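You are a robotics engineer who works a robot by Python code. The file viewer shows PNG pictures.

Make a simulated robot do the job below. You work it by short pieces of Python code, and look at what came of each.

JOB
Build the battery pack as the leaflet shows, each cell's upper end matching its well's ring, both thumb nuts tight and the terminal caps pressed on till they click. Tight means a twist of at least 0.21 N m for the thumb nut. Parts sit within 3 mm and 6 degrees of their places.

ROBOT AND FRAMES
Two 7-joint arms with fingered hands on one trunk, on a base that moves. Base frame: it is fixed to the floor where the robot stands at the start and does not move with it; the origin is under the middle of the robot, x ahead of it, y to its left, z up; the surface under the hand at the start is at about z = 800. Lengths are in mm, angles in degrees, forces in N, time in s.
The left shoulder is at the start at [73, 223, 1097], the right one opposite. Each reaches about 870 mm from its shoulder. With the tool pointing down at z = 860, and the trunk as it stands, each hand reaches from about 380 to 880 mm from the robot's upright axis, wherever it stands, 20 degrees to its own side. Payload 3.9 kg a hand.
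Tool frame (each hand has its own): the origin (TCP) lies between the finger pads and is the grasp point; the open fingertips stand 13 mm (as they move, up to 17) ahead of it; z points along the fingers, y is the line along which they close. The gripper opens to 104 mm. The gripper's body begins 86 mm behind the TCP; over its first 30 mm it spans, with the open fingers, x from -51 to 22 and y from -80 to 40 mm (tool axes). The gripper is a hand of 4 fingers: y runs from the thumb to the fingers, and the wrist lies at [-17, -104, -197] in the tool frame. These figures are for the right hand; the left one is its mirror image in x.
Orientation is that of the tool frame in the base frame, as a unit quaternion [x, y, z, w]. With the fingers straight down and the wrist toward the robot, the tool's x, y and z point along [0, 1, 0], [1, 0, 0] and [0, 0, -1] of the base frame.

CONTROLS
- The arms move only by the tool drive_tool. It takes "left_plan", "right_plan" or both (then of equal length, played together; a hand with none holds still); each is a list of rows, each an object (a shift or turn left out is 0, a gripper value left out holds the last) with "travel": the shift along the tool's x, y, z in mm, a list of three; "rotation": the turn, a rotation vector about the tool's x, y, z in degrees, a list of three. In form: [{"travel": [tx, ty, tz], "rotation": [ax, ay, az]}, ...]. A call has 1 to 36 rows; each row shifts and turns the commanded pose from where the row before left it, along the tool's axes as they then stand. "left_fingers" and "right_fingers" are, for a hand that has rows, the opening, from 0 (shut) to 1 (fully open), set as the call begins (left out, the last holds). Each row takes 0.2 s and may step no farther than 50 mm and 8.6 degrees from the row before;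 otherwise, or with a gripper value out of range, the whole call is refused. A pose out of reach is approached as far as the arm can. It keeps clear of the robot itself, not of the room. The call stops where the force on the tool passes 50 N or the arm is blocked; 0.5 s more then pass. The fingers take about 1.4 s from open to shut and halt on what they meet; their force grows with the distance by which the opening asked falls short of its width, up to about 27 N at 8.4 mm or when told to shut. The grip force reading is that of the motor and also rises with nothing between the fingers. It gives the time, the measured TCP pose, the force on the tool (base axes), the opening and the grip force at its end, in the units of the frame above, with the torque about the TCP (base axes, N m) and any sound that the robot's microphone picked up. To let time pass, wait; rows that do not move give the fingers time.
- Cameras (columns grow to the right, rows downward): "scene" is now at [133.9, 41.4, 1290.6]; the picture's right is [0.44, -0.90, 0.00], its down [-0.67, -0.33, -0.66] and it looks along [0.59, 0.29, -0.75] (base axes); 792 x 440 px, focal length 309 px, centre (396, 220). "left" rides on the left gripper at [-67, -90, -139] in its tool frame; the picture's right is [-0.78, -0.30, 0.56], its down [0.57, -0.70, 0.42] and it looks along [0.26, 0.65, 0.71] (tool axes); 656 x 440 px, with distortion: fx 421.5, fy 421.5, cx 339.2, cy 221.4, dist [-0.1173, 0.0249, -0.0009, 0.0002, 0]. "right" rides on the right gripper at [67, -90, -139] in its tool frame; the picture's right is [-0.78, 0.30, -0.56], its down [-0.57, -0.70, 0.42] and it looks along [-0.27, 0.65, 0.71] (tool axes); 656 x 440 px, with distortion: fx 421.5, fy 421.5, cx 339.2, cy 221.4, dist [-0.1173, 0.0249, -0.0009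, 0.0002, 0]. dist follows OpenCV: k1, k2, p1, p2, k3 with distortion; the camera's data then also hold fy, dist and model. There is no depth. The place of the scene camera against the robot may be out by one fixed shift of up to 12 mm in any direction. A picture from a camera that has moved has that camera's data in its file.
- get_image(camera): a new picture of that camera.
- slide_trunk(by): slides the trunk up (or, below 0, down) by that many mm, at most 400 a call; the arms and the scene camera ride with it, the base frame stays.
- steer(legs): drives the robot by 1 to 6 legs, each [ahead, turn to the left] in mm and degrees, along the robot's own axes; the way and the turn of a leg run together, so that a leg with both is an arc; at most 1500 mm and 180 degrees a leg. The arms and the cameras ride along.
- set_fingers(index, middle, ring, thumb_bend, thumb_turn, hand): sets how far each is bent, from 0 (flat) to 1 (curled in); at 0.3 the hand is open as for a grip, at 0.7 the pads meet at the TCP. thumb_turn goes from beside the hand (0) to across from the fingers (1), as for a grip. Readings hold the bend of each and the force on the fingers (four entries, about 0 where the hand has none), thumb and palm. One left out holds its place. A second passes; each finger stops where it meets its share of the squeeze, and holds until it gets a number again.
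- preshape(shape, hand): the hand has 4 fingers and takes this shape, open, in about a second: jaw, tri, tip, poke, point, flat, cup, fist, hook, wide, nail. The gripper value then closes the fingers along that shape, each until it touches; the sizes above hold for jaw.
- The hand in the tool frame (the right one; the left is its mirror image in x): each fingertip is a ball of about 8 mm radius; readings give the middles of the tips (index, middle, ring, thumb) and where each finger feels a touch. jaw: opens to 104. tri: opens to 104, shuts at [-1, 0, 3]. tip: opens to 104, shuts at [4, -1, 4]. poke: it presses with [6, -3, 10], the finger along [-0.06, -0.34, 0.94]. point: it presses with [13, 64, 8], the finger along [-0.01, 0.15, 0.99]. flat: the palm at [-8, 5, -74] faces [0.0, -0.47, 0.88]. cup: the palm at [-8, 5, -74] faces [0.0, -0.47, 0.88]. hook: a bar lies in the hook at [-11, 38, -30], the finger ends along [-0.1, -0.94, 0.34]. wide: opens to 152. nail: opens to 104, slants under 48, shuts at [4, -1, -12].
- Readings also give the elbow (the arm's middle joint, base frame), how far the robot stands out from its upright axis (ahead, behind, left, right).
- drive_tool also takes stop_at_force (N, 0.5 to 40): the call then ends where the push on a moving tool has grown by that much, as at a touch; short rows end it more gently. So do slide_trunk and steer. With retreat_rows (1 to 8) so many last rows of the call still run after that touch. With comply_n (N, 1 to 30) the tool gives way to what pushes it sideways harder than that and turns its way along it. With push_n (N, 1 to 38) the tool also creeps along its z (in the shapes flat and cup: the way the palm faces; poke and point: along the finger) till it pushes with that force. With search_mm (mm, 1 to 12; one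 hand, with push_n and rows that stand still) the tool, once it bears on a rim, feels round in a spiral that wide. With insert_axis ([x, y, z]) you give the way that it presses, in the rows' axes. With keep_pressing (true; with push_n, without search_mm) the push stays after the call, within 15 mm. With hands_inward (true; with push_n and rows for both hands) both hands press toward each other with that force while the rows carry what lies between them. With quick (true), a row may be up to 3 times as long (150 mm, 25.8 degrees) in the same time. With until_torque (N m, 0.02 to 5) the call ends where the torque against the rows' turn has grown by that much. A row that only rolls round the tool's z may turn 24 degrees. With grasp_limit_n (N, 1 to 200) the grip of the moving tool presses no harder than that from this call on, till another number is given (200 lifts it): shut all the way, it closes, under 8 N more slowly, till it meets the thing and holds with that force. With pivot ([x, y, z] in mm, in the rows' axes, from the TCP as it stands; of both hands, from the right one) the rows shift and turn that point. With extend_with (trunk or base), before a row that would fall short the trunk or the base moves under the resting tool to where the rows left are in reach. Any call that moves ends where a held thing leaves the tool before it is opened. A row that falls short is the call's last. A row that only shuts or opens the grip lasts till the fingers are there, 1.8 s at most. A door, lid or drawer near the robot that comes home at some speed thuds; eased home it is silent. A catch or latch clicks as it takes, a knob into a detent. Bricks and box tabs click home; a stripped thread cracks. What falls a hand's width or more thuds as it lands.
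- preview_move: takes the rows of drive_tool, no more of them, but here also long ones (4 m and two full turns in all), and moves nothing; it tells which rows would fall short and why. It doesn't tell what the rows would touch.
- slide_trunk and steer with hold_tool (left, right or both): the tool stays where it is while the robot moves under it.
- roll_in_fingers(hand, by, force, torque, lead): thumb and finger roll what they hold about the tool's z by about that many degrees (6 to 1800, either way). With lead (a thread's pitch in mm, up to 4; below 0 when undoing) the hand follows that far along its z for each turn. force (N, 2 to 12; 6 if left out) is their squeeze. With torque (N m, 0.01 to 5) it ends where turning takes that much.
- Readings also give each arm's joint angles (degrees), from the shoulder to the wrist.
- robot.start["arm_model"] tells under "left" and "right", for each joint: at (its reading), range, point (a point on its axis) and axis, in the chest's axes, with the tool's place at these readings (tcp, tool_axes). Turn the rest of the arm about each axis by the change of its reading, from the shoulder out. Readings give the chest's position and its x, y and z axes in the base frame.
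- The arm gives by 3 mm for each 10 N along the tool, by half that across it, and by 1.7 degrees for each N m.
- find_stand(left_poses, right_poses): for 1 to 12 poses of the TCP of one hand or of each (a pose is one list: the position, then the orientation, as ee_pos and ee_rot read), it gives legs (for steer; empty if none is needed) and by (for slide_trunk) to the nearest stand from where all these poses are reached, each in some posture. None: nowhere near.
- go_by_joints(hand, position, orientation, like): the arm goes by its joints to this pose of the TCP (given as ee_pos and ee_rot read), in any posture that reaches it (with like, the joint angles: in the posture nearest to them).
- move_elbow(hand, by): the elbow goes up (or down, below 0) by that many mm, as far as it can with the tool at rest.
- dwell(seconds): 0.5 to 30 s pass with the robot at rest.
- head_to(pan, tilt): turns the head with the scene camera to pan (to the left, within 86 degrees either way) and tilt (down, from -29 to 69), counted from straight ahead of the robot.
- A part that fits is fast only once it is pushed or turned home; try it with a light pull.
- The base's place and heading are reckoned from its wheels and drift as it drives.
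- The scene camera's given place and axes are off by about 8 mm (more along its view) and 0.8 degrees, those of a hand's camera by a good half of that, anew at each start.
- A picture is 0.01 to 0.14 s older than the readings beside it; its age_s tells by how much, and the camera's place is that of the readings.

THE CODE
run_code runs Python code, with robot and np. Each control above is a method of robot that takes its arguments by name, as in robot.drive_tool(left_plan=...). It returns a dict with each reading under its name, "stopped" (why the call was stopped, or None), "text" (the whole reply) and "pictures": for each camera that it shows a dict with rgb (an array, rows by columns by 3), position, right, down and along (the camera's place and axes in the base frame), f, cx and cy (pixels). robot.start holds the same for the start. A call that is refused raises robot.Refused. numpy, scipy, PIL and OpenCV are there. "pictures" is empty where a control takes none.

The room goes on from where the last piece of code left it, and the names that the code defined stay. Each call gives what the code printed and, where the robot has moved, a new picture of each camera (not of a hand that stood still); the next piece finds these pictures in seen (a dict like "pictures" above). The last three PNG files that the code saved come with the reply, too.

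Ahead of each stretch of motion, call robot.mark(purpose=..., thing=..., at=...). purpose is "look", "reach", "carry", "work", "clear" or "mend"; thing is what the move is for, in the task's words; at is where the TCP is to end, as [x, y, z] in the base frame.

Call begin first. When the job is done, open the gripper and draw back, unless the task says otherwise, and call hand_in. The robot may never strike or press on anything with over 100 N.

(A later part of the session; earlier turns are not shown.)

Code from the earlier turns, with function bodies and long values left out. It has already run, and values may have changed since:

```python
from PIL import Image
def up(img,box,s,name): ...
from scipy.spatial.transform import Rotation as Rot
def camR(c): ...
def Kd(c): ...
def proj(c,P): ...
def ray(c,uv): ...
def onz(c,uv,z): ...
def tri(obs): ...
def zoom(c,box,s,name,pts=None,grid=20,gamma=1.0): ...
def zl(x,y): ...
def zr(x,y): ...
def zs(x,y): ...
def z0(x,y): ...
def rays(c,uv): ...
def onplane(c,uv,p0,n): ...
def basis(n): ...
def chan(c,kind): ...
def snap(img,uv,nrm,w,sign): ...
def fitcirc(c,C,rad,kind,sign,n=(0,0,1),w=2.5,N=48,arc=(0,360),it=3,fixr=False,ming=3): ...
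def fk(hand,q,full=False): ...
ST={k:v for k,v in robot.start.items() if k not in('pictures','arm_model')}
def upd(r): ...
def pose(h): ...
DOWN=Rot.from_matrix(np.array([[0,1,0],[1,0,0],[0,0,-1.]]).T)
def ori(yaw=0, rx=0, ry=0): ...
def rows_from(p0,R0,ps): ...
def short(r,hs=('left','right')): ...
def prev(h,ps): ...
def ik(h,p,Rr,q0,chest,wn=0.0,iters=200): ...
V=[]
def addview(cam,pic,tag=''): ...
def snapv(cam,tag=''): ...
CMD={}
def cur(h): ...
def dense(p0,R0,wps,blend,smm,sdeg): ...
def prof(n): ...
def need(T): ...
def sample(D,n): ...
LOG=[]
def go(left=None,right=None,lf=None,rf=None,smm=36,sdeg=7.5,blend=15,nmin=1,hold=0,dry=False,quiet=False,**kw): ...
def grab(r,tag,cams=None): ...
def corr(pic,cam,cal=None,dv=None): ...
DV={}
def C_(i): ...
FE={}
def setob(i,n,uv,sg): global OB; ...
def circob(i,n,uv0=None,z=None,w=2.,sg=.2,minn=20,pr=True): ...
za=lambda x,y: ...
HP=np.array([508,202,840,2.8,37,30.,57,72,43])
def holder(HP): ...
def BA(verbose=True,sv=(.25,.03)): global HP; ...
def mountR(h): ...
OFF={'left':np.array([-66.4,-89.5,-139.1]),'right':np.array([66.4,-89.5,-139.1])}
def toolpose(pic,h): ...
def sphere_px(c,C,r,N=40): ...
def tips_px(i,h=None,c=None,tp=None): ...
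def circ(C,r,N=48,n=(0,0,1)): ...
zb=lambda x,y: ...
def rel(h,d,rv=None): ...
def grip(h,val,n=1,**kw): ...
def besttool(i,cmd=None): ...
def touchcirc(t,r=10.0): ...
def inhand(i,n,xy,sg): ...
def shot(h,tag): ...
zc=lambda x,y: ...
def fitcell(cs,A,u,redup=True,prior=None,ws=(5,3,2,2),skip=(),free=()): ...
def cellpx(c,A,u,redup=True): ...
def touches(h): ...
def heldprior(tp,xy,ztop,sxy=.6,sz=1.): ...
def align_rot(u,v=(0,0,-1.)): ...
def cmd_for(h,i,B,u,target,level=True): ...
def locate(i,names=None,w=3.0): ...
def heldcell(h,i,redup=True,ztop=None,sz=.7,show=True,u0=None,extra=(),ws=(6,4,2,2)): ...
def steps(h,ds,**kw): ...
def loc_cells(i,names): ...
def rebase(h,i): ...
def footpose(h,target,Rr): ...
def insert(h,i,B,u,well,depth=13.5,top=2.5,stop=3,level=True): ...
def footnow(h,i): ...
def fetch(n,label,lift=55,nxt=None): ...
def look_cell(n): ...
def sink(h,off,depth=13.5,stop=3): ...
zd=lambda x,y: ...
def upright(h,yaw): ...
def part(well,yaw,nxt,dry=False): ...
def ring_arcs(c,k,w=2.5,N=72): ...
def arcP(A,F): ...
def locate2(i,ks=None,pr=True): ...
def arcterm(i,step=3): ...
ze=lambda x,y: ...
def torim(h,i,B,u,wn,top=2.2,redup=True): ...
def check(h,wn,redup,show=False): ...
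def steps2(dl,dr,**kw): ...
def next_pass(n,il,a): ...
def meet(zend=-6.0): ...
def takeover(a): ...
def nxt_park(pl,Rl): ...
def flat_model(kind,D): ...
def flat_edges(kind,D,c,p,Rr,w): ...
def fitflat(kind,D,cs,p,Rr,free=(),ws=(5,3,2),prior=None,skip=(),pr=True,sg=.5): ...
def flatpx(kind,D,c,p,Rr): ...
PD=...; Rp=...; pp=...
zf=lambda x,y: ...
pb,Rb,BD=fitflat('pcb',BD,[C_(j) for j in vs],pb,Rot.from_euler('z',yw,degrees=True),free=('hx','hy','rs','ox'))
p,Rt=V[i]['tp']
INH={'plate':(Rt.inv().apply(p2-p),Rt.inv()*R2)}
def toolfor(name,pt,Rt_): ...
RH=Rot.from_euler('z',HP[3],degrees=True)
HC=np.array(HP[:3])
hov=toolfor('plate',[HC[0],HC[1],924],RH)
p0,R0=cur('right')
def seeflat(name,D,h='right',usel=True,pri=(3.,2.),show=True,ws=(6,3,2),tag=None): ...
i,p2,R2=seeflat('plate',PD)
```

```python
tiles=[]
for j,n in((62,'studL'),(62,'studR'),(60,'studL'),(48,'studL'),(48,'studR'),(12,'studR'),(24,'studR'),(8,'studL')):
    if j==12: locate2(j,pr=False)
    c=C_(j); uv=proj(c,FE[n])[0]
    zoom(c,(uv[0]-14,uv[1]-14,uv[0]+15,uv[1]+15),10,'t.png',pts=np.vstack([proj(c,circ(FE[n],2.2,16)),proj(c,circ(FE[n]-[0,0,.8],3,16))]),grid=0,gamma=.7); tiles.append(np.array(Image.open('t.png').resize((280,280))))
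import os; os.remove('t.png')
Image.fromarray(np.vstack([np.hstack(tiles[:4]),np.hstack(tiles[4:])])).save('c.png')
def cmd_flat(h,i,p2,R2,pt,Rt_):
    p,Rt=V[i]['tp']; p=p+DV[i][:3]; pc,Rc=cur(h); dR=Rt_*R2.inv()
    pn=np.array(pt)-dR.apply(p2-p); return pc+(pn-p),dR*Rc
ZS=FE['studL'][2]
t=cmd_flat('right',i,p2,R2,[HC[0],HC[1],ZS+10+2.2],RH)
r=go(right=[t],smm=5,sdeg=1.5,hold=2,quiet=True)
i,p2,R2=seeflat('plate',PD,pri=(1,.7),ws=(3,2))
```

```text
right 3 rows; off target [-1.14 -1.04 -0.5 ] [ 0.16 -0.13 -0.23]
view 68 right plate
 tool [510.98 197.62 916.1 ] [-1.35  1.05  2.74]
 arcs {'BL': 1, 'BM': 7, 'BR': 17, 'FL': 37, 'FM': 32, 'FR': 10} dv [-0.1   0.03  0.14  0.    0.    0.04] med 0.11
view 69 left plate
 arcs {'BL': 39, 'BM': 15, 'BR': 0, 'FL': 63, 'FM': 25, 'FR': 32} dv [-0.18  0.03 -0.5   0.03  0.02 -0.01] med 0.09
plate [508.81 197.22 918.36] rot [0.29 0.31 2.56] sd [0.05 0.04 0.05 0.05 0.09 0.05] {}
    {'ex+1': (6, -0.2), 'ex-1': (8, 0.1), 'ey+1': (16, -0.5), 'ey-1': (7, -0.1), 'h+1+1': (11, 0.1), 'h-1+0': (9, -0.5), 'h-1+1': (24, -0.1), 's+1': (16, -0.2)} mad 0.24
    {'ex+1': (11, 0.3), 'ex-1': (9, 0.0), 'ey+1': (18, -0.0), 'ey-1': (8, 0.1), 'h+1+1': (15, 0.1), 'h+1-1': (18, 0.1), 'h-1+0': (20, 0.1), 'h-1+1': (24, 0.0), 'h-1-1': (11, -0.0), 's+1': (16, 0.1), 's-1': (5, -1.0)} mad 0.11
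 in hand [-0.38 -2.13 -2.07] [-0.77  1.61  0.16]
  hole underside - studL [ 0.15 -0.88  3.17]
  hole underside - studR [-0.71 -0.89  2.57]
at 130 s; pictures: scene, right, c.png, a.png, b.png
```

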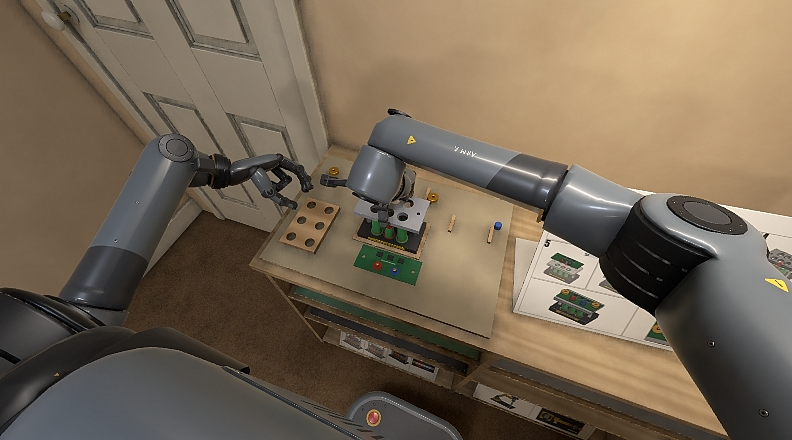

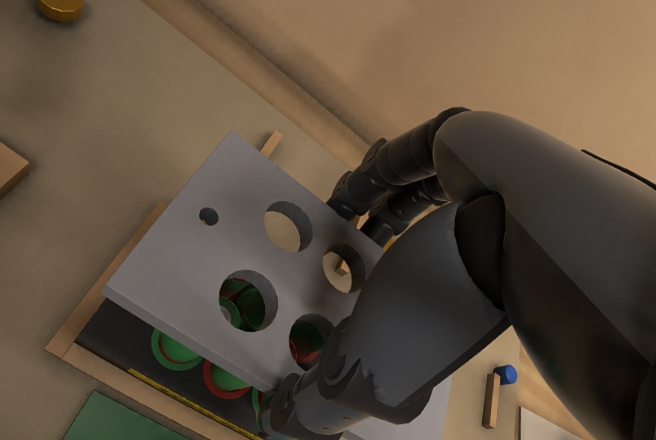

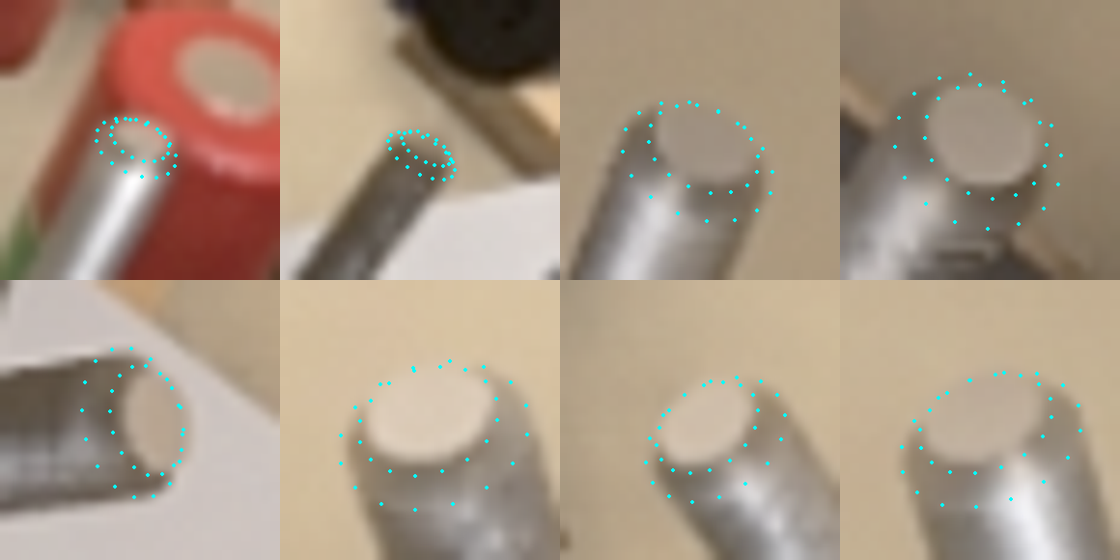

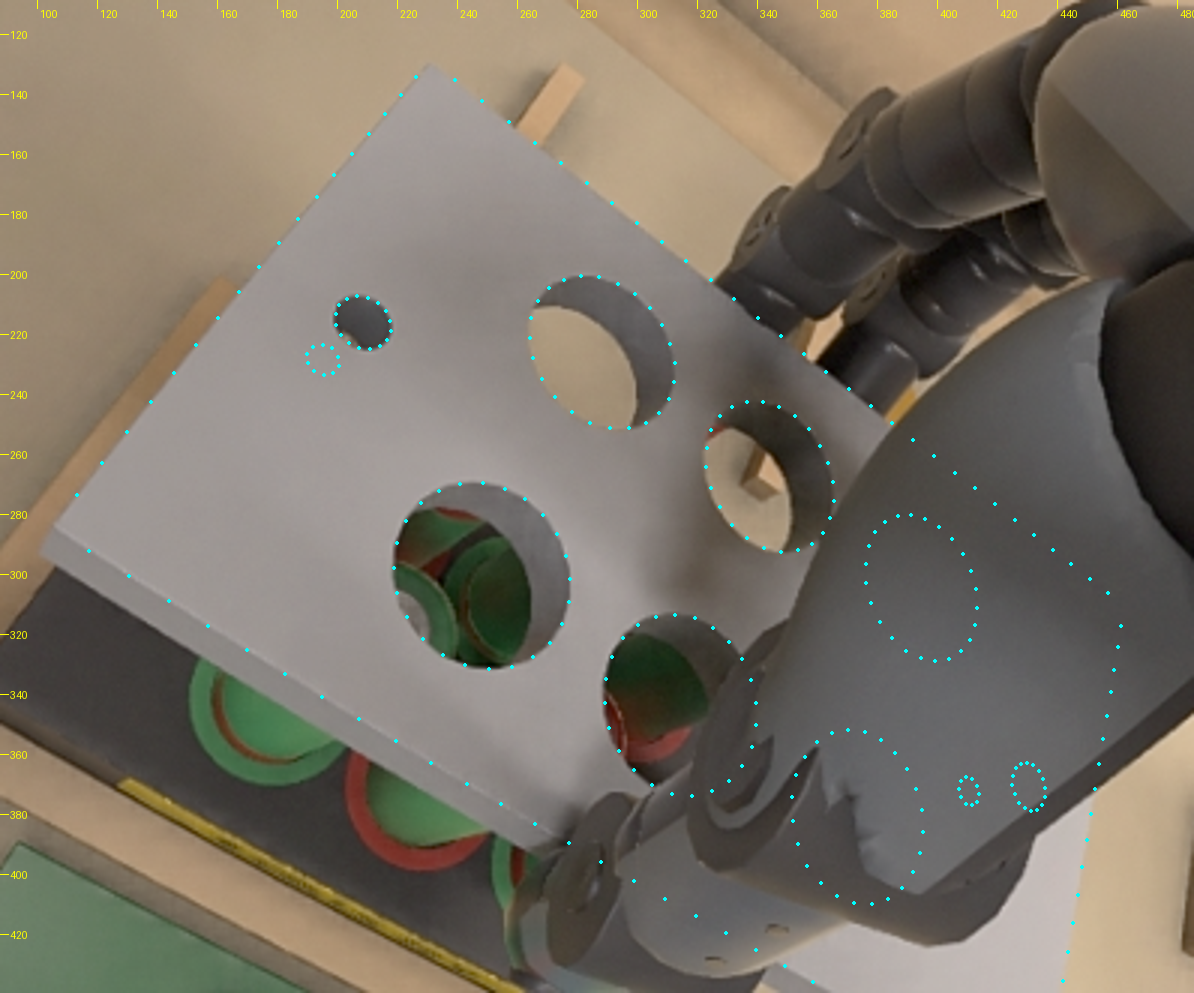

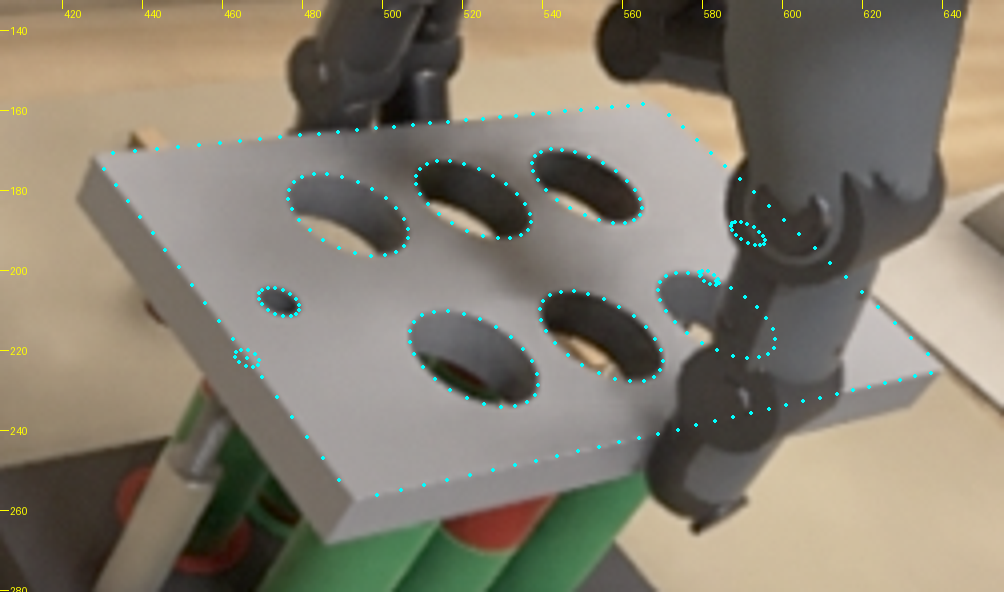

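```python
def runps(h,ps,**kw):
    r=upd(robot.drive_tool(**{h+'_plan':rows_from(*cur(h),ps)},**kw)); LOG.append(r)
    print('off target',pose(h)[0]-ps[-1][0])
    CMD[h]=ps[-1] if (r['stopped'] is None and 'push_n' not in kw and 'comply_n' not in kw) else None
    short(r,[h]); return r
t=cmd_flat('right',i,p2,R2,[HC[0],HC[1]-.1,ZS+10+2.0],RH)
ps=[t,t]+[(t[0]-[0,0,z],t[1]) for z in np.cumsum([1.5,1.5,1.5,2,2.5,3,3])]
r=runps('right',ps,stop_at_force=2.5)
i,p2,R2=seeflat('plate',PD,pri=(1,1),ws=(4,3,2))
```

```text
off target [ 0.22 -1.47 -0.24]
t 132.4 stopped: None
  right [512.7, 197.4, 900.4] rot [-1.59  0.86  3.55] F [-0.4, 0.0, -1.3] T [-0.03, -0.02, -0.02] w 77.0 gf 15.4
    tips [[10.8, 44.1, 3.7], [-10.5, 43.9, 4.1], [-30.1, -4.8, -63.3], [-0.3, -51.4, 3.2]] ff [6.3, 8.6, 0.0, 0.1, 15.5, 0.0] q [74.5, 3.2, -78.0, 65.5, -142.8, 73.9, -99.4] elbow [355.4, -148.3, 1196.8]
  | right_touch: [[12.0, 38.6, 4.1], [-10.2, 39.3, 4.3], -, [0.4, -45.0, -0.7]]
  | right joints allow a turn about the tool's z of: [30.0, -50.0]
  chest [0.6, 0.0, 1276.6]
view 70 right plate
 tool [512.23 198.27 900.44] [-1.76  0.86  3.3 ]
 arcs {'BL': 0, 'BM': 3, 'BR': 4, 'FL': 28, 'FM': 28, 'FR': 3} dv [-0.28 -0.22  0.21 -0.02  0.01  0.01] med 0.1
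view 71 left plate
 arcs {'BL': 32, 'BM': 0, 'BR': 0, 'FL': 59, 'FM': 25, 'FR': 30} dv [-0.23  0.07 -0.48  0.02  0.03 -0.  ] med 0.07
plate [509.81 197.6  902.82] rot [0.07 0.15 3.04] sd [0.05 0.04 0.06 0.05 0.09 0.06] {}
    {'ex+1': (5, -0.1), 'ex-1': (8, 0.0), 'ey+1': (17, -0.4), 'ey-1': (7, -0.3), 'h+1+1': (16, -0.1), 'h-1+0': (5, -0.6), 'h-1+1': (24, -0.1), 's+1': (14, -0.5)} mad 0.28
    {'ex+1': (15, 0.3), 'ex-1': (9, 0.1), 'ey+1': (18, 0.0), 'ey-1': (8, 0.2), 'h+1+1': (14, 0.0), 'h+1-1': (18, 0.1), 'h-1+0': (16, 0.0), 'h-1+1': (24, 0.1), 'h-1-1': (10, -0.0), 's+1': (13, -0.3)} mad 0.15
 in hand [-0.39 -2.2  -2.12] [-0.75  1.81  0.24]
  hole underside - studL [  0.67  -0.56 -12.59]
  hole underside - studR [  0.82  -0.52 -12.74]
at 132 s; pictures: scene, right, a.png, b.png
```

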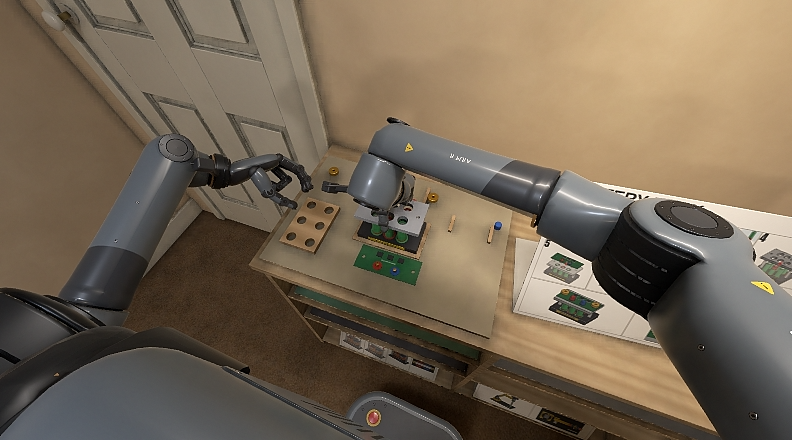

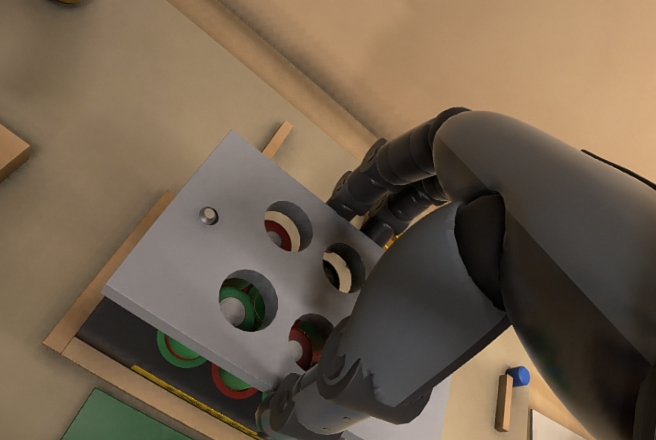

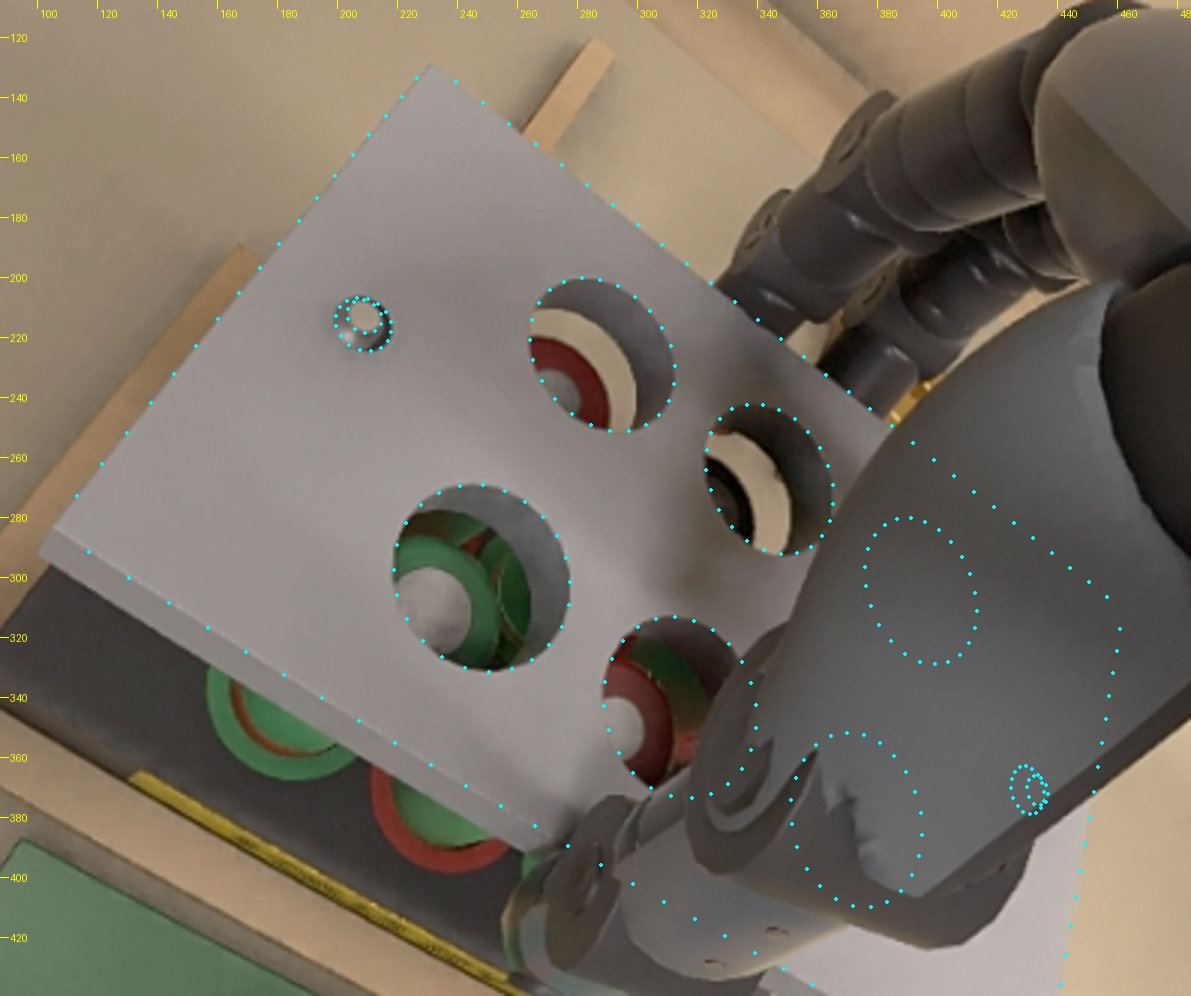

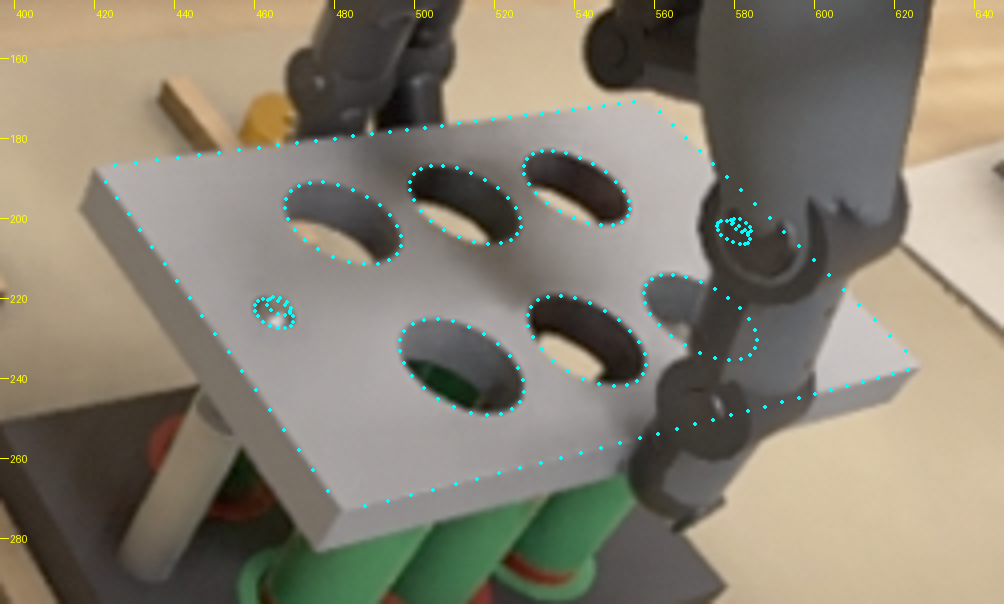

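```python
r=steps('right',[[-.6,.4,-1.5],[0,0,-1.5],[0,0,-1.5],[0,0,-1.5],[0,0,-2],[0,0,-2.5],[0,0,-2],[0,0,-1.5],[0,0,-1],[0,0,-1],[0,0,-1]],stop_at_force=3)
i,p2,R2=seeflat('plate',PD,pri=(1,1),ws=(4,3,2))
```

```text
off target [-1.48  0.03  2.36]
t 135.1 stopped: stopped in row 11 (right hand): the force on the tool changed by as much as was asked; the commanded pose now lies on the row's line, as far along as the tool got
  right [510.4, 199.3, 886.0] rot [-1.59  1.02  3.39] F [-0.4, 0.1, -0.1] T [0.04, 0.04, 0.02] w 77.0 gf 15.1
    tips [[10.8, 44.1, 3.7], [-10.5, 43.9, 4.1], [-30.1, -4.8, -63.3], [-1.3, -50.8, 1.3]] ff [6.3, 8.2, 0.0, 0.0, 14.8, 0.0] q [73.6, 2.2, -79.1, 63.9, -143.5, 72.6, -98.8] elbow [350.4, -143.3, 1193.4]
  | right_touch: [[11.0, 38.9, 3.3], [-11.4, 38.4, 4.1], -, [-1.2, -44.6, 0.1]]
  | right joints allow a turn about the tool's z of: [30.0, -50.0]
  | stopped in row 11 (right hand): the force on the tool changed by as much as was asked; the commanded pose now lies on the row's line, as far along as the tool got
  chest [0.4, -0.1, 1276.6]
view 72 right plate
 tool [510.54 199.17 886.29] [-1.77  0.86  3.44]
 arcs {'BL': 0, 'BM': 2, 'BR': 0, 'FL': 17, 'FM': 17, 'FR': 0} dv [ 0.24 -0.58  0.19 -0.02 -0.01 -0.01] med 0.09
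view 73 left plate
 arcs {'BL': 8, 'BM': 0, 'BR': 0, 'FL': 48, 'FM': 25, 'FR': 22} dv [-0.31  0.18 -0.26  0.02  0.02 -0.01] med 0.06
plate [508.58 197.75 888.86] rot [-0.13  0.38  3.4 ] sd [0.05 0.04 0.06 0.06 0.1  0.06] {}
    {'ex+1': (5, -0.5), 'ex-1': (6, 0.2), 'ey+1': (18, -0.2), 'ey-1': (6, -0.2), 'h+1+1': (14, 0.0), 'h-1+0': (7, -0.5), 'h-1+1': (24, -0.2), 's+1': (8, -0.3)} mad 0.26
    {'ex+1': (15, 0.4), 'ex-1': (8, -0.0), 'ey+1': (18, -0.2), 'ey-1': (7, 0.3), 'h+1+1': (17, 0.2), 'h+1-1': (21, 0.1), 'h-1+0': (20, 0.1), 'h-1+1': (24, -0.1), 'h-1-1': (11, 0.0), 's+1': (10, -0.2)} mad 0.19
 in hand [-0.78 -2.29 -2.32] [-0.53  1.61  0.03]
  hole underside - studL [ -0.97  -0.47 -26.77]
  hole underside - studR [ -0.09  -0.39 -26.49]
at 135 s; pictures: scene, right, a.png, b.png
```

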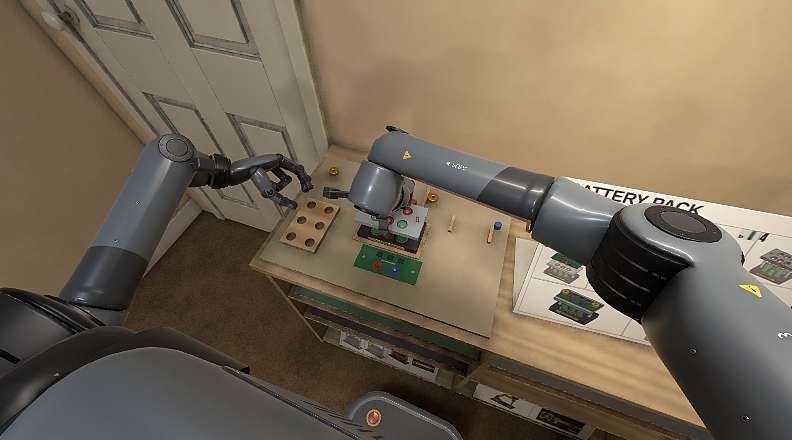

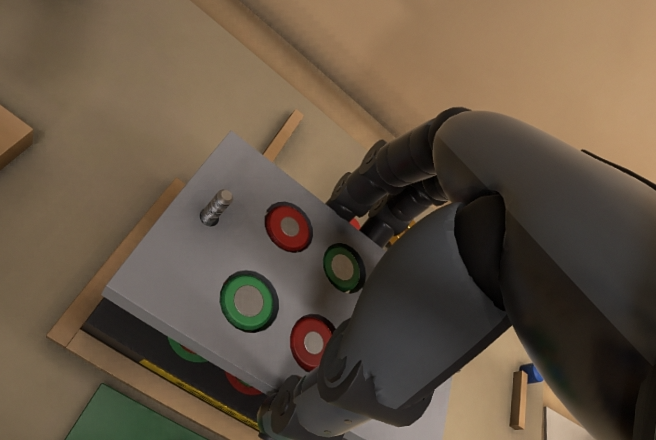

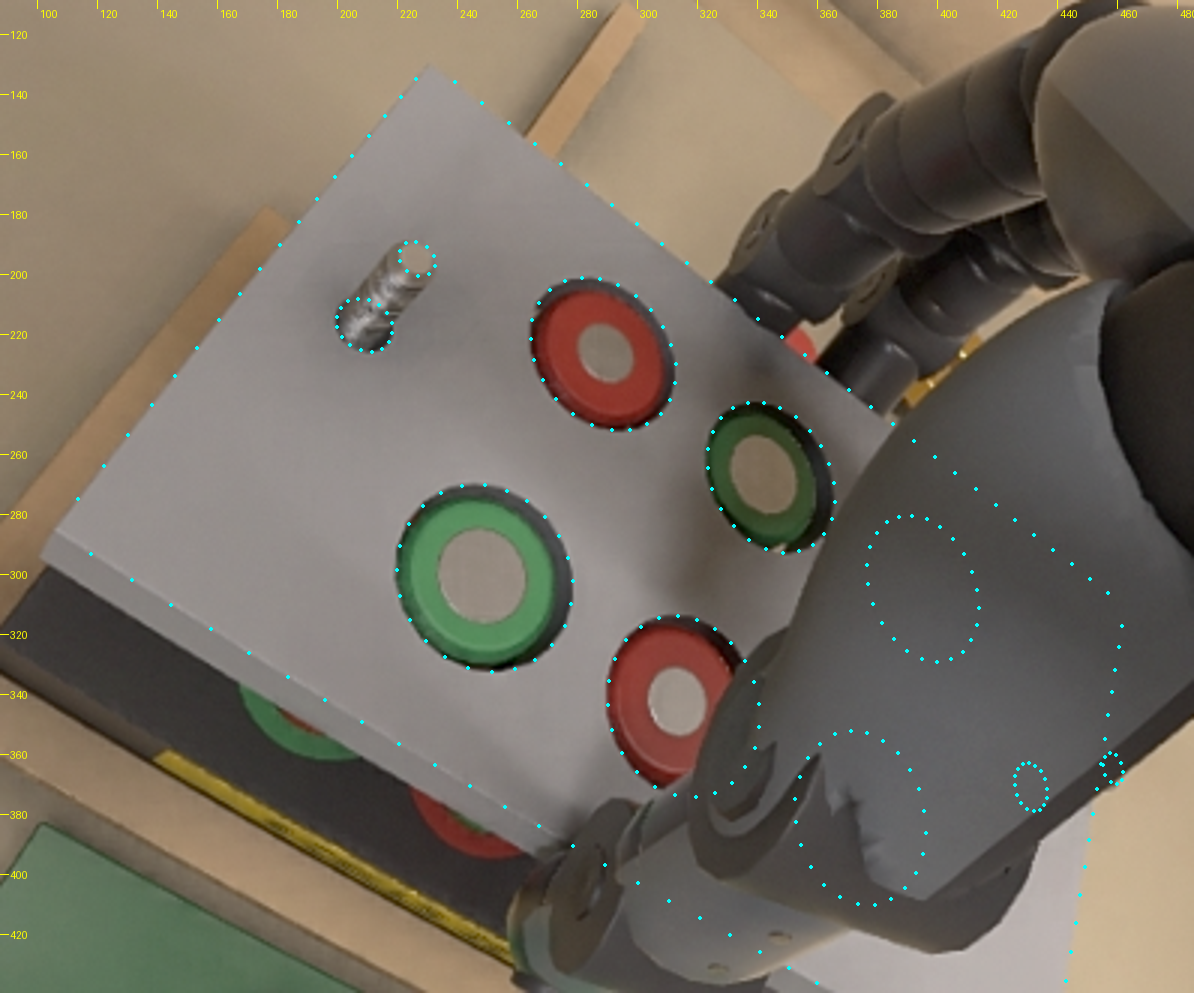

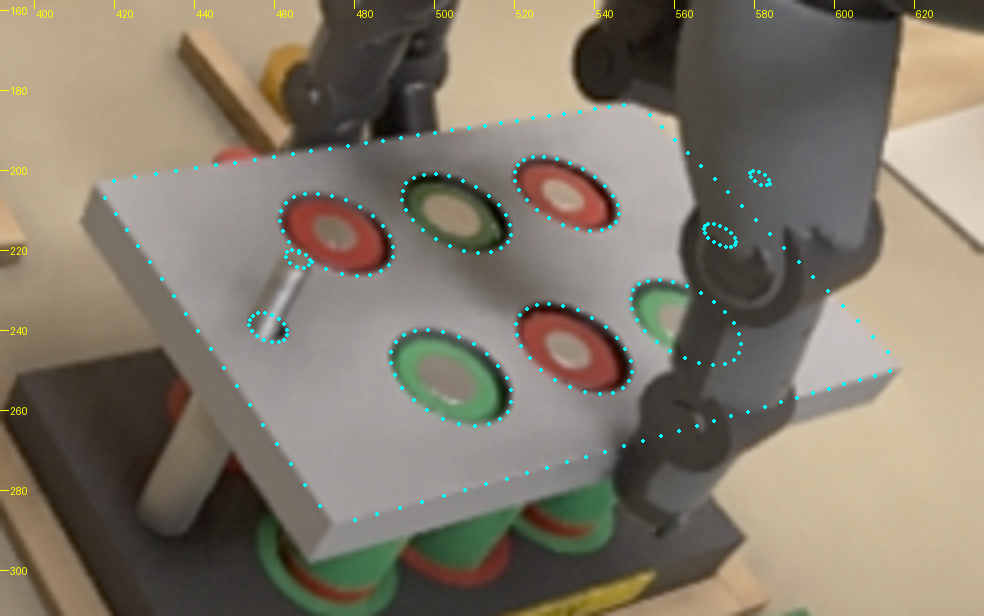

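```python
robot.mark(purpose="clear",thing="grey top plate",at=[510.,199.,935.])
CMD['right']=V[i]['tp']
r=grip('right',0.97)
il=snapv('left','plate released'); besttool(il,CMD['left'][0]); locate2(il)
ppl,Rpl,_=fitflat('plate',PD,[C_(il)],p2,R2,ws=(3,2),prior=lambda p,Rr:np.r_[(p[:2]-HC[:2])/.4,np.degrees((Rr*RH.inv()).as_rotvec())/.5])
c=C_(62)
for n,kind,uv in(('red','red',(550.5,382)),('blue','br',(586.5,365.5))):
    for z in(814.2,815.1):
        f=fitcirc(c,onz(c,uv,z),10,kind,-1,w=3,arc=(200,400) if n=='x' else (0,360)); print(n,z,Rb.inv().apply(f['C']-pb),f['r'],f['n'])
tiles=[]
for j,sy in((62,18),(62,-18),(19,-18),(24,-18)):
    c=C_(j); P=pb+Rb.apply([-12,sy,0]); uv=proj(c,P+[0,0,4])[0]
    pts_=np.vstack([proj(c,circ(P+[0,0,.6],10,36)),proj(c,circ(P+[0,0,.6],3.2,12)),proj(c,circ(P+[0,0,11],3.2,12))])
    im=np.zeros((500,760,3),np.uint8); im[:440,:656]=c['rgb']
    zoom(im,(uv[0]-26,uv[1]-26,uv[0]+26,uv[1]+26),10,'t.png',pts=pts_,grid=0,gamma=.7); tiles.append(np.array(Image.open('t.png').resize((520,520))))
os.remove('t.png'); Image.fromarray(np.vstack([np.hstack(tiles[:2]),np.hstack(tiles[2:])])).save('c.png')
```

```text
t 136.6 stopped: None
  right [510.6, 199.4, 885.7] rot [-1.67  0.94  3.39] F [-0.5, 0.0, -0.2] T [0.01, -0.02, 0.04] w 98.5 gf 0.0
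    tips [[12.6, 57.0, 2.4], [-10.7, 57.9, 4.0], [-30.1, -7.2, -54.1], [-0.1, -58.9, 0.5]] ff [0.0, 0.1, 0.0, 0.0, 0.0, 0.1] q [73.6, 2.1, -79.1, 63.8, -143.5, 72.6, -98.8] elbow [350.4, -143.3, 1193.4]
  | right joints allow a turn about the tool's z of: [30.0, -50.0]
  chest [0.6, 0.0, 1276.6]
view 74 left plate released
 arcs {'BL': 8, 'BM': 0, 'BR': 0, 'FL': 42, 'FM': 25, 'FR': 21} dv [-0.27  0.17 -0.32  0.02  0.02 -0.01] med 0.1
plate [508.38 198.06 889.09] rot [ 0.01 -0.1   3.26] sd [0.19 0.26 0.23 0.09 0.14 0.1 ] {}
    {'ex+1': (14, 0.2), 'ex-1': (9, 0.2), 'ey+1': (18, -0.0), 'ey-1': (5, 0.2), 'h+1+0': (5, -0.1), 'h+1+1': (21, 0.1), 'h+1-1': (21, 0.1), 'h-1+0': (19, 0.0), 'h-1+1': (24, -0.0), 'h-1-1': (8, 0.1), 's+1': (11, -0.2)} mad 0.09
red 814.2 [-12.77  19.38   0.14] 11.06967148774816 44
red 815.1 [-12.94  20.18   1.04] 11.0337541478377 44
blue 814.2 [-12.7  -23.23   0.05] 10.776031664029386 41
blue 815.1 [-12.86 -22.29   0.96] 10.741084703536655 41
at 137 s; pictures: scene, right, c.png
```

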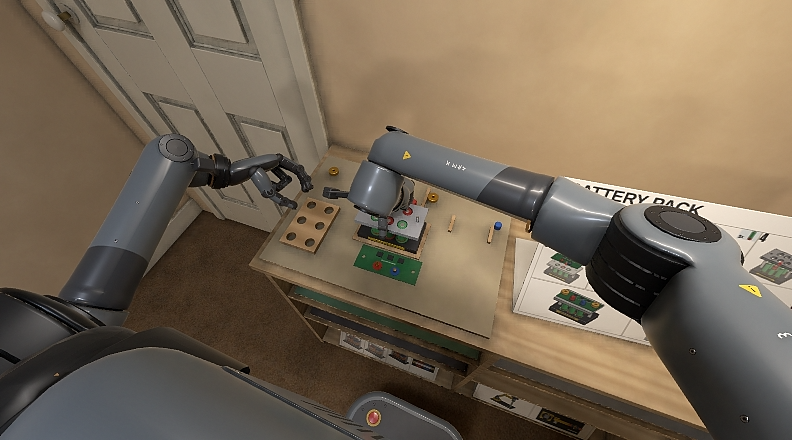

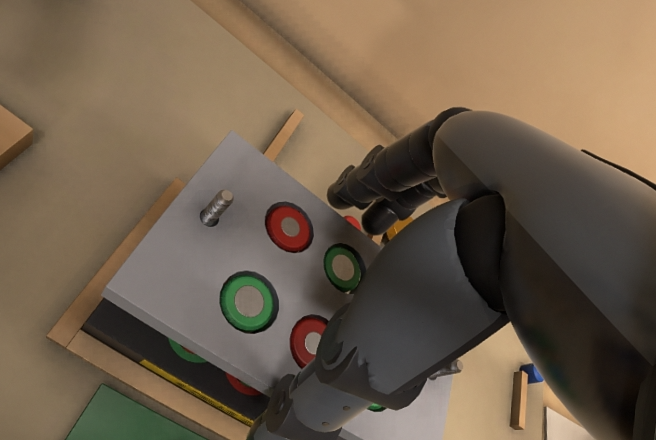

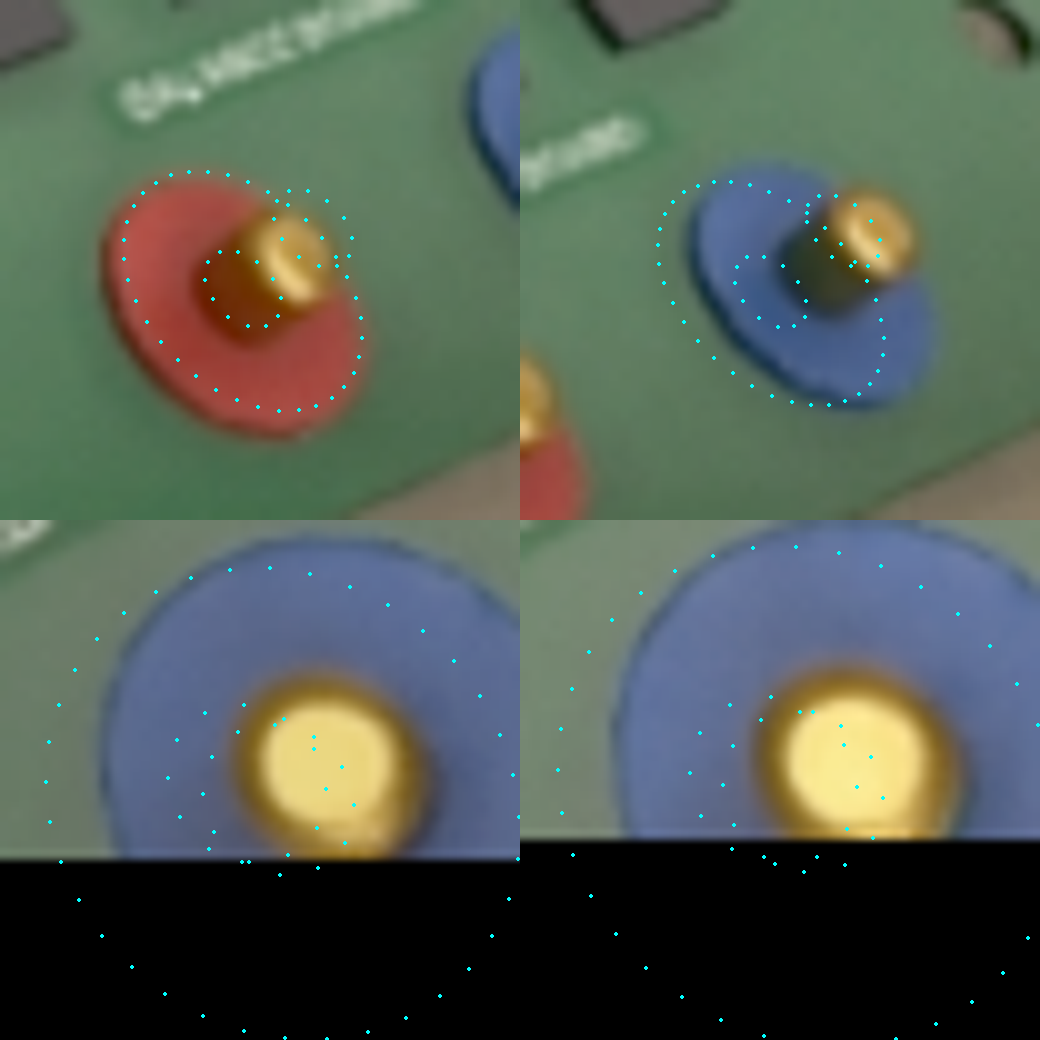

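```python
tiles=[]
for j,sy in((62,21),(62,-21),(19,-21),(24,-21)):
    c=C_(j); P=pb+Rb.apply([-13,sy,0]); uv=proj(c,P+[0,0,4])[0]
    pts_=np.vstack([proj(c,circ(P+[0,0,1.5],11,36)),proj(c,circ(P+[0,0,1.5],4,16)),proj(c,circ(P+[0,0,11.5],2.6,12)),proj(c,circ(P+[0,0,10],4,16))])
    im=np.zeros((500,760,3),np.uint8); im[:440,:656]=c['rgb']
    zoom(im,(uv[0]-26,uv[1]-26,uv[0]+26,uv[1]+26),10,'t.png',pts=pts_,grid=0,gamma=.7); tiles.append(np.array(Image.open('t.png').resize((520,520))))
os.remove('t.png'); Image.fromarray(np.vstack([np.hstack(tiles[:2]),np.hstack(tiles[2:])])).save('c.png')
for h,ks in(('left',[([411,172,826],ori(yaw=-86.5)),([411,172,930],ori(yaw=-86.5)),([496,197,930],ori(yaw=-87)),([496,197,902],ori(yaw=-87)),([624,423,830],ori()),([624,423,830],ori(yaw=-40)),([506,258,910],ori()),([506,258,910],ori(yaw=-60))]),('right',[([411,172,826],ori(yaw=93.5)),([496,197,930],ori(yaw=93)),([640,137,830],ori()),([512,138,910],ori(yaw=40))])):
    q=np.array(ST[h+'_joint angles'])
    for p,Rr in ks:
        q,e,mg,el=ik(h,p,Rr,q,[0,0,1277]); print('  ',h,p,np.round(q),'err',round(e,1),'margin',round(mg),np.round(el))
```

```text
left [411, 172, 826] [  6.  54. -33. 116.  75. -61. -53.] err 0.0 margin 28 [ 120.  445. 1096.]
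   left [411, 172, 930] [  9.  64. -26. 128.  85. -65. -44.] err 0.0 margin 16 [ 130.  476. 1146.]
   left [496, 197, 930] [ 28.  65. -38. 110.  97. -64. -53.] err 0.0 margin 34 [ 199.  466. 1176.]
   left [496, 197, 902] [ 27.  63. -40. 107.  94. -62. -55.] err 0.0 margin 37 [ 198.  460. 1162.]
   left [624, 423, 830] [ 23.  59. -42.  79.  47. -35.  28.] err 0.0 margin 65 [ 187.  453. 1138.]
   left [624, 423, 830] [ 31.  52. -29.  60.  90. -53. -52.] err 0.0 margin 58 [ 228.  426. 1135.]
   left [506, 258, 910] [  0.  54. -28. 123.  19. -64.  48.] err 0.0 margin 21 [  98.  447. 1094.]
   left [506, 258, 910] [ 17.  72. -34. 113.  86. -48. -31.] err 0.0 margin 31 [ 151.  489. 1188.]
   right [411, 172, 826] [ 108.   -5. -134.   72. -139.  -16. -105.] err 0.0 margin 13 [ 343.  -75. 1322.]
   right [496, 197, 930] [ 118.   -5. -136.   62. -147.  -31.  -86.] err 0.0 margin 11 [ 327.  -60. 1368.]
   right [640, 137, 830] [  77.   -5.  -97.   26. -118.   45. -113.] err 0.0 margin 18 [ 339. -105. 1195.]
   right [512, 138, 910] [  92.   23. -104.   82. -117.   34. -121.] err 0.0 margin 43 [ 381. -217. 1302.]
at 137 s; pictures: c.png
```

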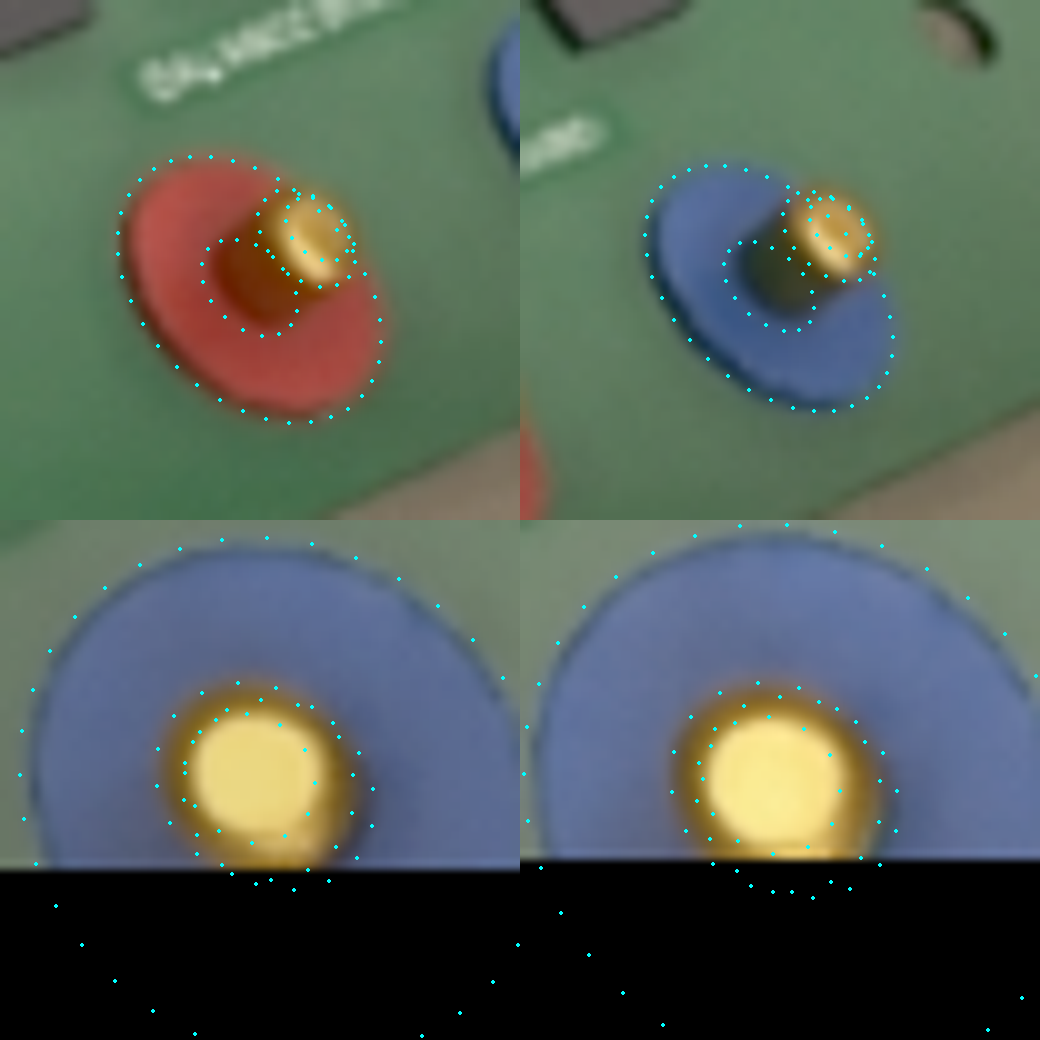

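```python
for n,o in (('TL',[(0,(644,135)),(3,(362,194)),(4,(567,177))]),('BL',[(0,(563,330)),(3,(402,369)),(4,(513,311))]),('TR',[(3,(563.5,151.5))])):
    if len(o)>1: print(n,tri([(C_(j),uv) for j,uv in o]))
print(onz(C_(3),(402,369),810),onz(C_(3),(583,292),810))
POST={'red':np.array([-13,21,0.]),'blue':np.array([-13,-21,0.])}
mid=pb+Rb.apply([-13,0,0]); print(mid)
pr,Rr=cur('right'); pl,Rl=cur('left')
wr=[(pr+[0,0,45],Rr),(np.array([480,110,950.]),ori(rx=18)),(np.array([440,16,950.]),ori(rx=45))]
wl=[(np.array([415,300,945.]),ori(yaw=-35,rx=-20)),(np.r_[mid[:2],890],ori(yaw=-86.5)),(np.r_[mid[:2],862],ori(yaw=-86.5))]
PS=go(left=wl,right=wr,blend=18,smm=30,dry=True)
for a_,b_ in zip(PS['left'],PS['right']):
    Lp=np.array([a_[0]+a_[1].apply(v) for v in(OFF['left'],[0,0,0],[17,-104,-197],[0,60,-40],[0,-50,-60])]); Rq=np.array([b_[0]+b_[1].apply(v) for v in(OFF['right'],[0,0,0],[-17,-104,-197],[0,60,-40],[0,-50,-60])])
    print(a_[0],b_[0],np.linalg.norm(Lp[:,None]-Rq[None],axis=2).min().round())
```

```text
TL (array([ 572.35,  -93.38, 1067.48]), [array([ 1. , -0.8]), array([ 2.1, -0.3]), array([-2.7, -0. ])])
BL (array([ 428.69, -114.64,  803.02]), [array([-0.1, -0.5]), array([0.4, 0. ]), array([-0.3,  0.2])])
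[ 425.23 -112.84  810.  ] [ 483.61 -523.65  810.  ]
[411.44 172.02 814.1 ]
16 rows; every row is in reach
left fingertips at the last pose, as now bent (base frame): [[403.0, 145.0, 858.0], [423.0, 147.0, 858.0], [440.0, 180.0, 915.0], [409.0, 197.0, 858.0]]
right fingertips at the last pose, as now bent (base frame): [[497.0, 26.0, 956.0], [498.0, 10.0, 939.0], [433.0, -44.0, 966.0], [381.0, 16.0, 948.0]]
[438.3  374.56 949.66] [510.54 199.17 893.16] 139.0
[434.9  363.69 948.98] [510.53 199.16 906.9 ] 139.0
[430.65 350.09 948.13] [510.13 197.97 923.99] 145.0
[426.41 336.5  947.28] [505.95 185.76 933.89] 150.0
[422.16 322.91 946.43] [500.5  169.86 937.44] 153.0
[417.92 309.31 945.57] [495.04 153.92 940.78] 146.0
[414.93 294.36 942.46] [489.58 137.98 944.13] 137.0
[414.37 277.49 935.32] [484.1  122.04 947.42] 127.0
[413.9  260.57 928.05] [478.2  106.07 949.66] 118.0
[413.43 243.66 920.78] [471.81  90.77 950.  ] 110.0
[412.96 226.74 913.51] [465.45  75.81 950.  ] 103.0
[412.49 209.82 906.25] [459.09  60.86 950.  ] 98.0
[412.02 192.91 898.98] [452.73  45.9  950.  ] 94.0
[411.55 175.99 890.15] [446.36  30.95 950.  ] 92.0
[411.44 172.06 871.69] [442.12  20.98 950.  ] 103.0
[411.44 172.02 862.  ] [440.  16. 950.] 110.0
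at 137 s; pictures: scene
```

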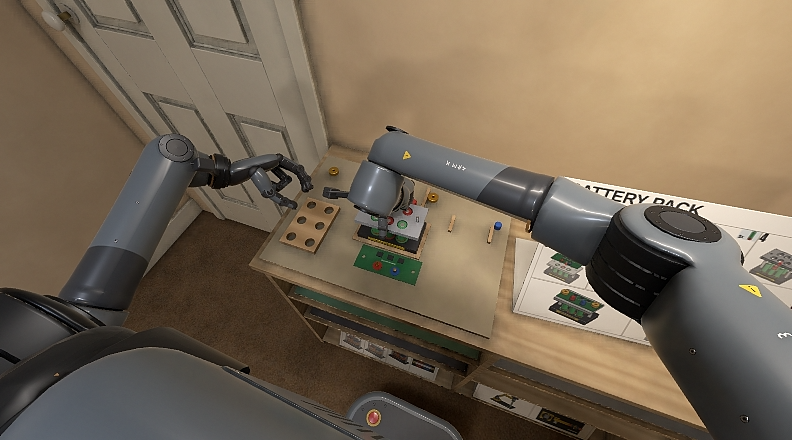

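```python
robot.mark(purpose="reach",thing="balance board, by its two terminal posts",at=[411.,172.,828.])
upd(robot.preshape(shape='tip',hand='left'))
wr[-1]=(np.array([418,16,950.]),ori(rx=45)); wr[1]=(np.array([475,110,950.]),ori(rx=18))
wl[-1]=(np.r_[mid[:2],850],ori(yaw=-86.5))
r=go(left=wl,right=wr,lf=0.58,blend=18,smm=28,hold=1)
i=shot('left','over pcb'); ir=shot('right','park')
pb2,Rb2,_=fitflat('pcb',BD,[C_(i)],pb,Rb,prior=lambda p,Rr:np.r_[(p-pb)/1.,np.degrees((Rr*Rb.inv()).as_rotvec())/.2])
p,Rt=V[i]['tp']; print('tips in board frame',Rb2.inv().apply(p+Rt.apply(ST['left_fingertips'])-pb2))
```

```text
left 17 rows; off target [-1.44  0.18 -1.5 ] [-0.46 -0.01 -0.29]
right 17 rows; off target [ 0.8 -2.4  0.4] [-0.03 -0.41 -0.08]
t 141.4 stopped: None
  left [410.0, 172.2, 848.5] rot [ -0.01  -0.46 -86.79] F [-0.2, -0.6, 0.2] T [-0.02, -0.03, 0.01] w 60.9 gf 0.1
    tips [[-9.9, 36.9, 3.6], [10.9, -3.2, -46.0], [29.7, -7.2, -53.4], [-0.3, -38.7, 2.2]] ff [0.0, 0.0, 0.1, 0.0, 0.1, 0.1] q [-0.2, 44.2, -22.3, 118.4, 70.1, -73.1, -54.8] elbow [96.7, 414.6, 1061.2]
  right [418.8, 13.6, 950.4] rot [44.97 -0.41 -0.08] F [0.2, 0.2, -0.7] T [0.0, -0.04, 0.0] w 98.5 gf 0.0
    tips [[11.6, 55.5, 4.1], [-10.7, 57.9, 4.0], [-30.1, -7.2, -54.1], [0.1, -59.0, 1.5]] ff [0.0, 0.1, 0.0, 0.0, 0.0, 0.0] q [42.7, 65.1, -69.2, 129.1, -163.9, 36.3, -64.3] elbow [236.9, -453.4, 1195.9]
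  | left joints allow a turn about the tool's z of: [210.0, -110.0]
  | right joints allow a turn about the tool's z of: [320.0, -150.0]
  chest [0.2, -0.4, 1276.5]
view 75 left over pcb
 tool [410.78 172.38 849.38] [ -0.1   -0.52 -86.71]
view 76 right park
 tool [418.41  14.45 950.14] [44.96 -0.36  0.11]
pcb [424.97 172.82 815.79] rot [-0.18 -0.13  3.61] sd [0.17 0.42 0.42 0.17 0.18 0.07] {}
    {'ex-1': (29, 0.0), 'ey-1': (11, -0.0), 's-1': (16, 0.0)} mad 0.09
tips in board frame [[-24.21 -36.51  30.14]
 [ -3.29   3.67  79.63]
 [ 15.51   7.59  87.06]
 [-14.19  39.04  31.26]]
at 141 s; pictures: scene, right, left
```

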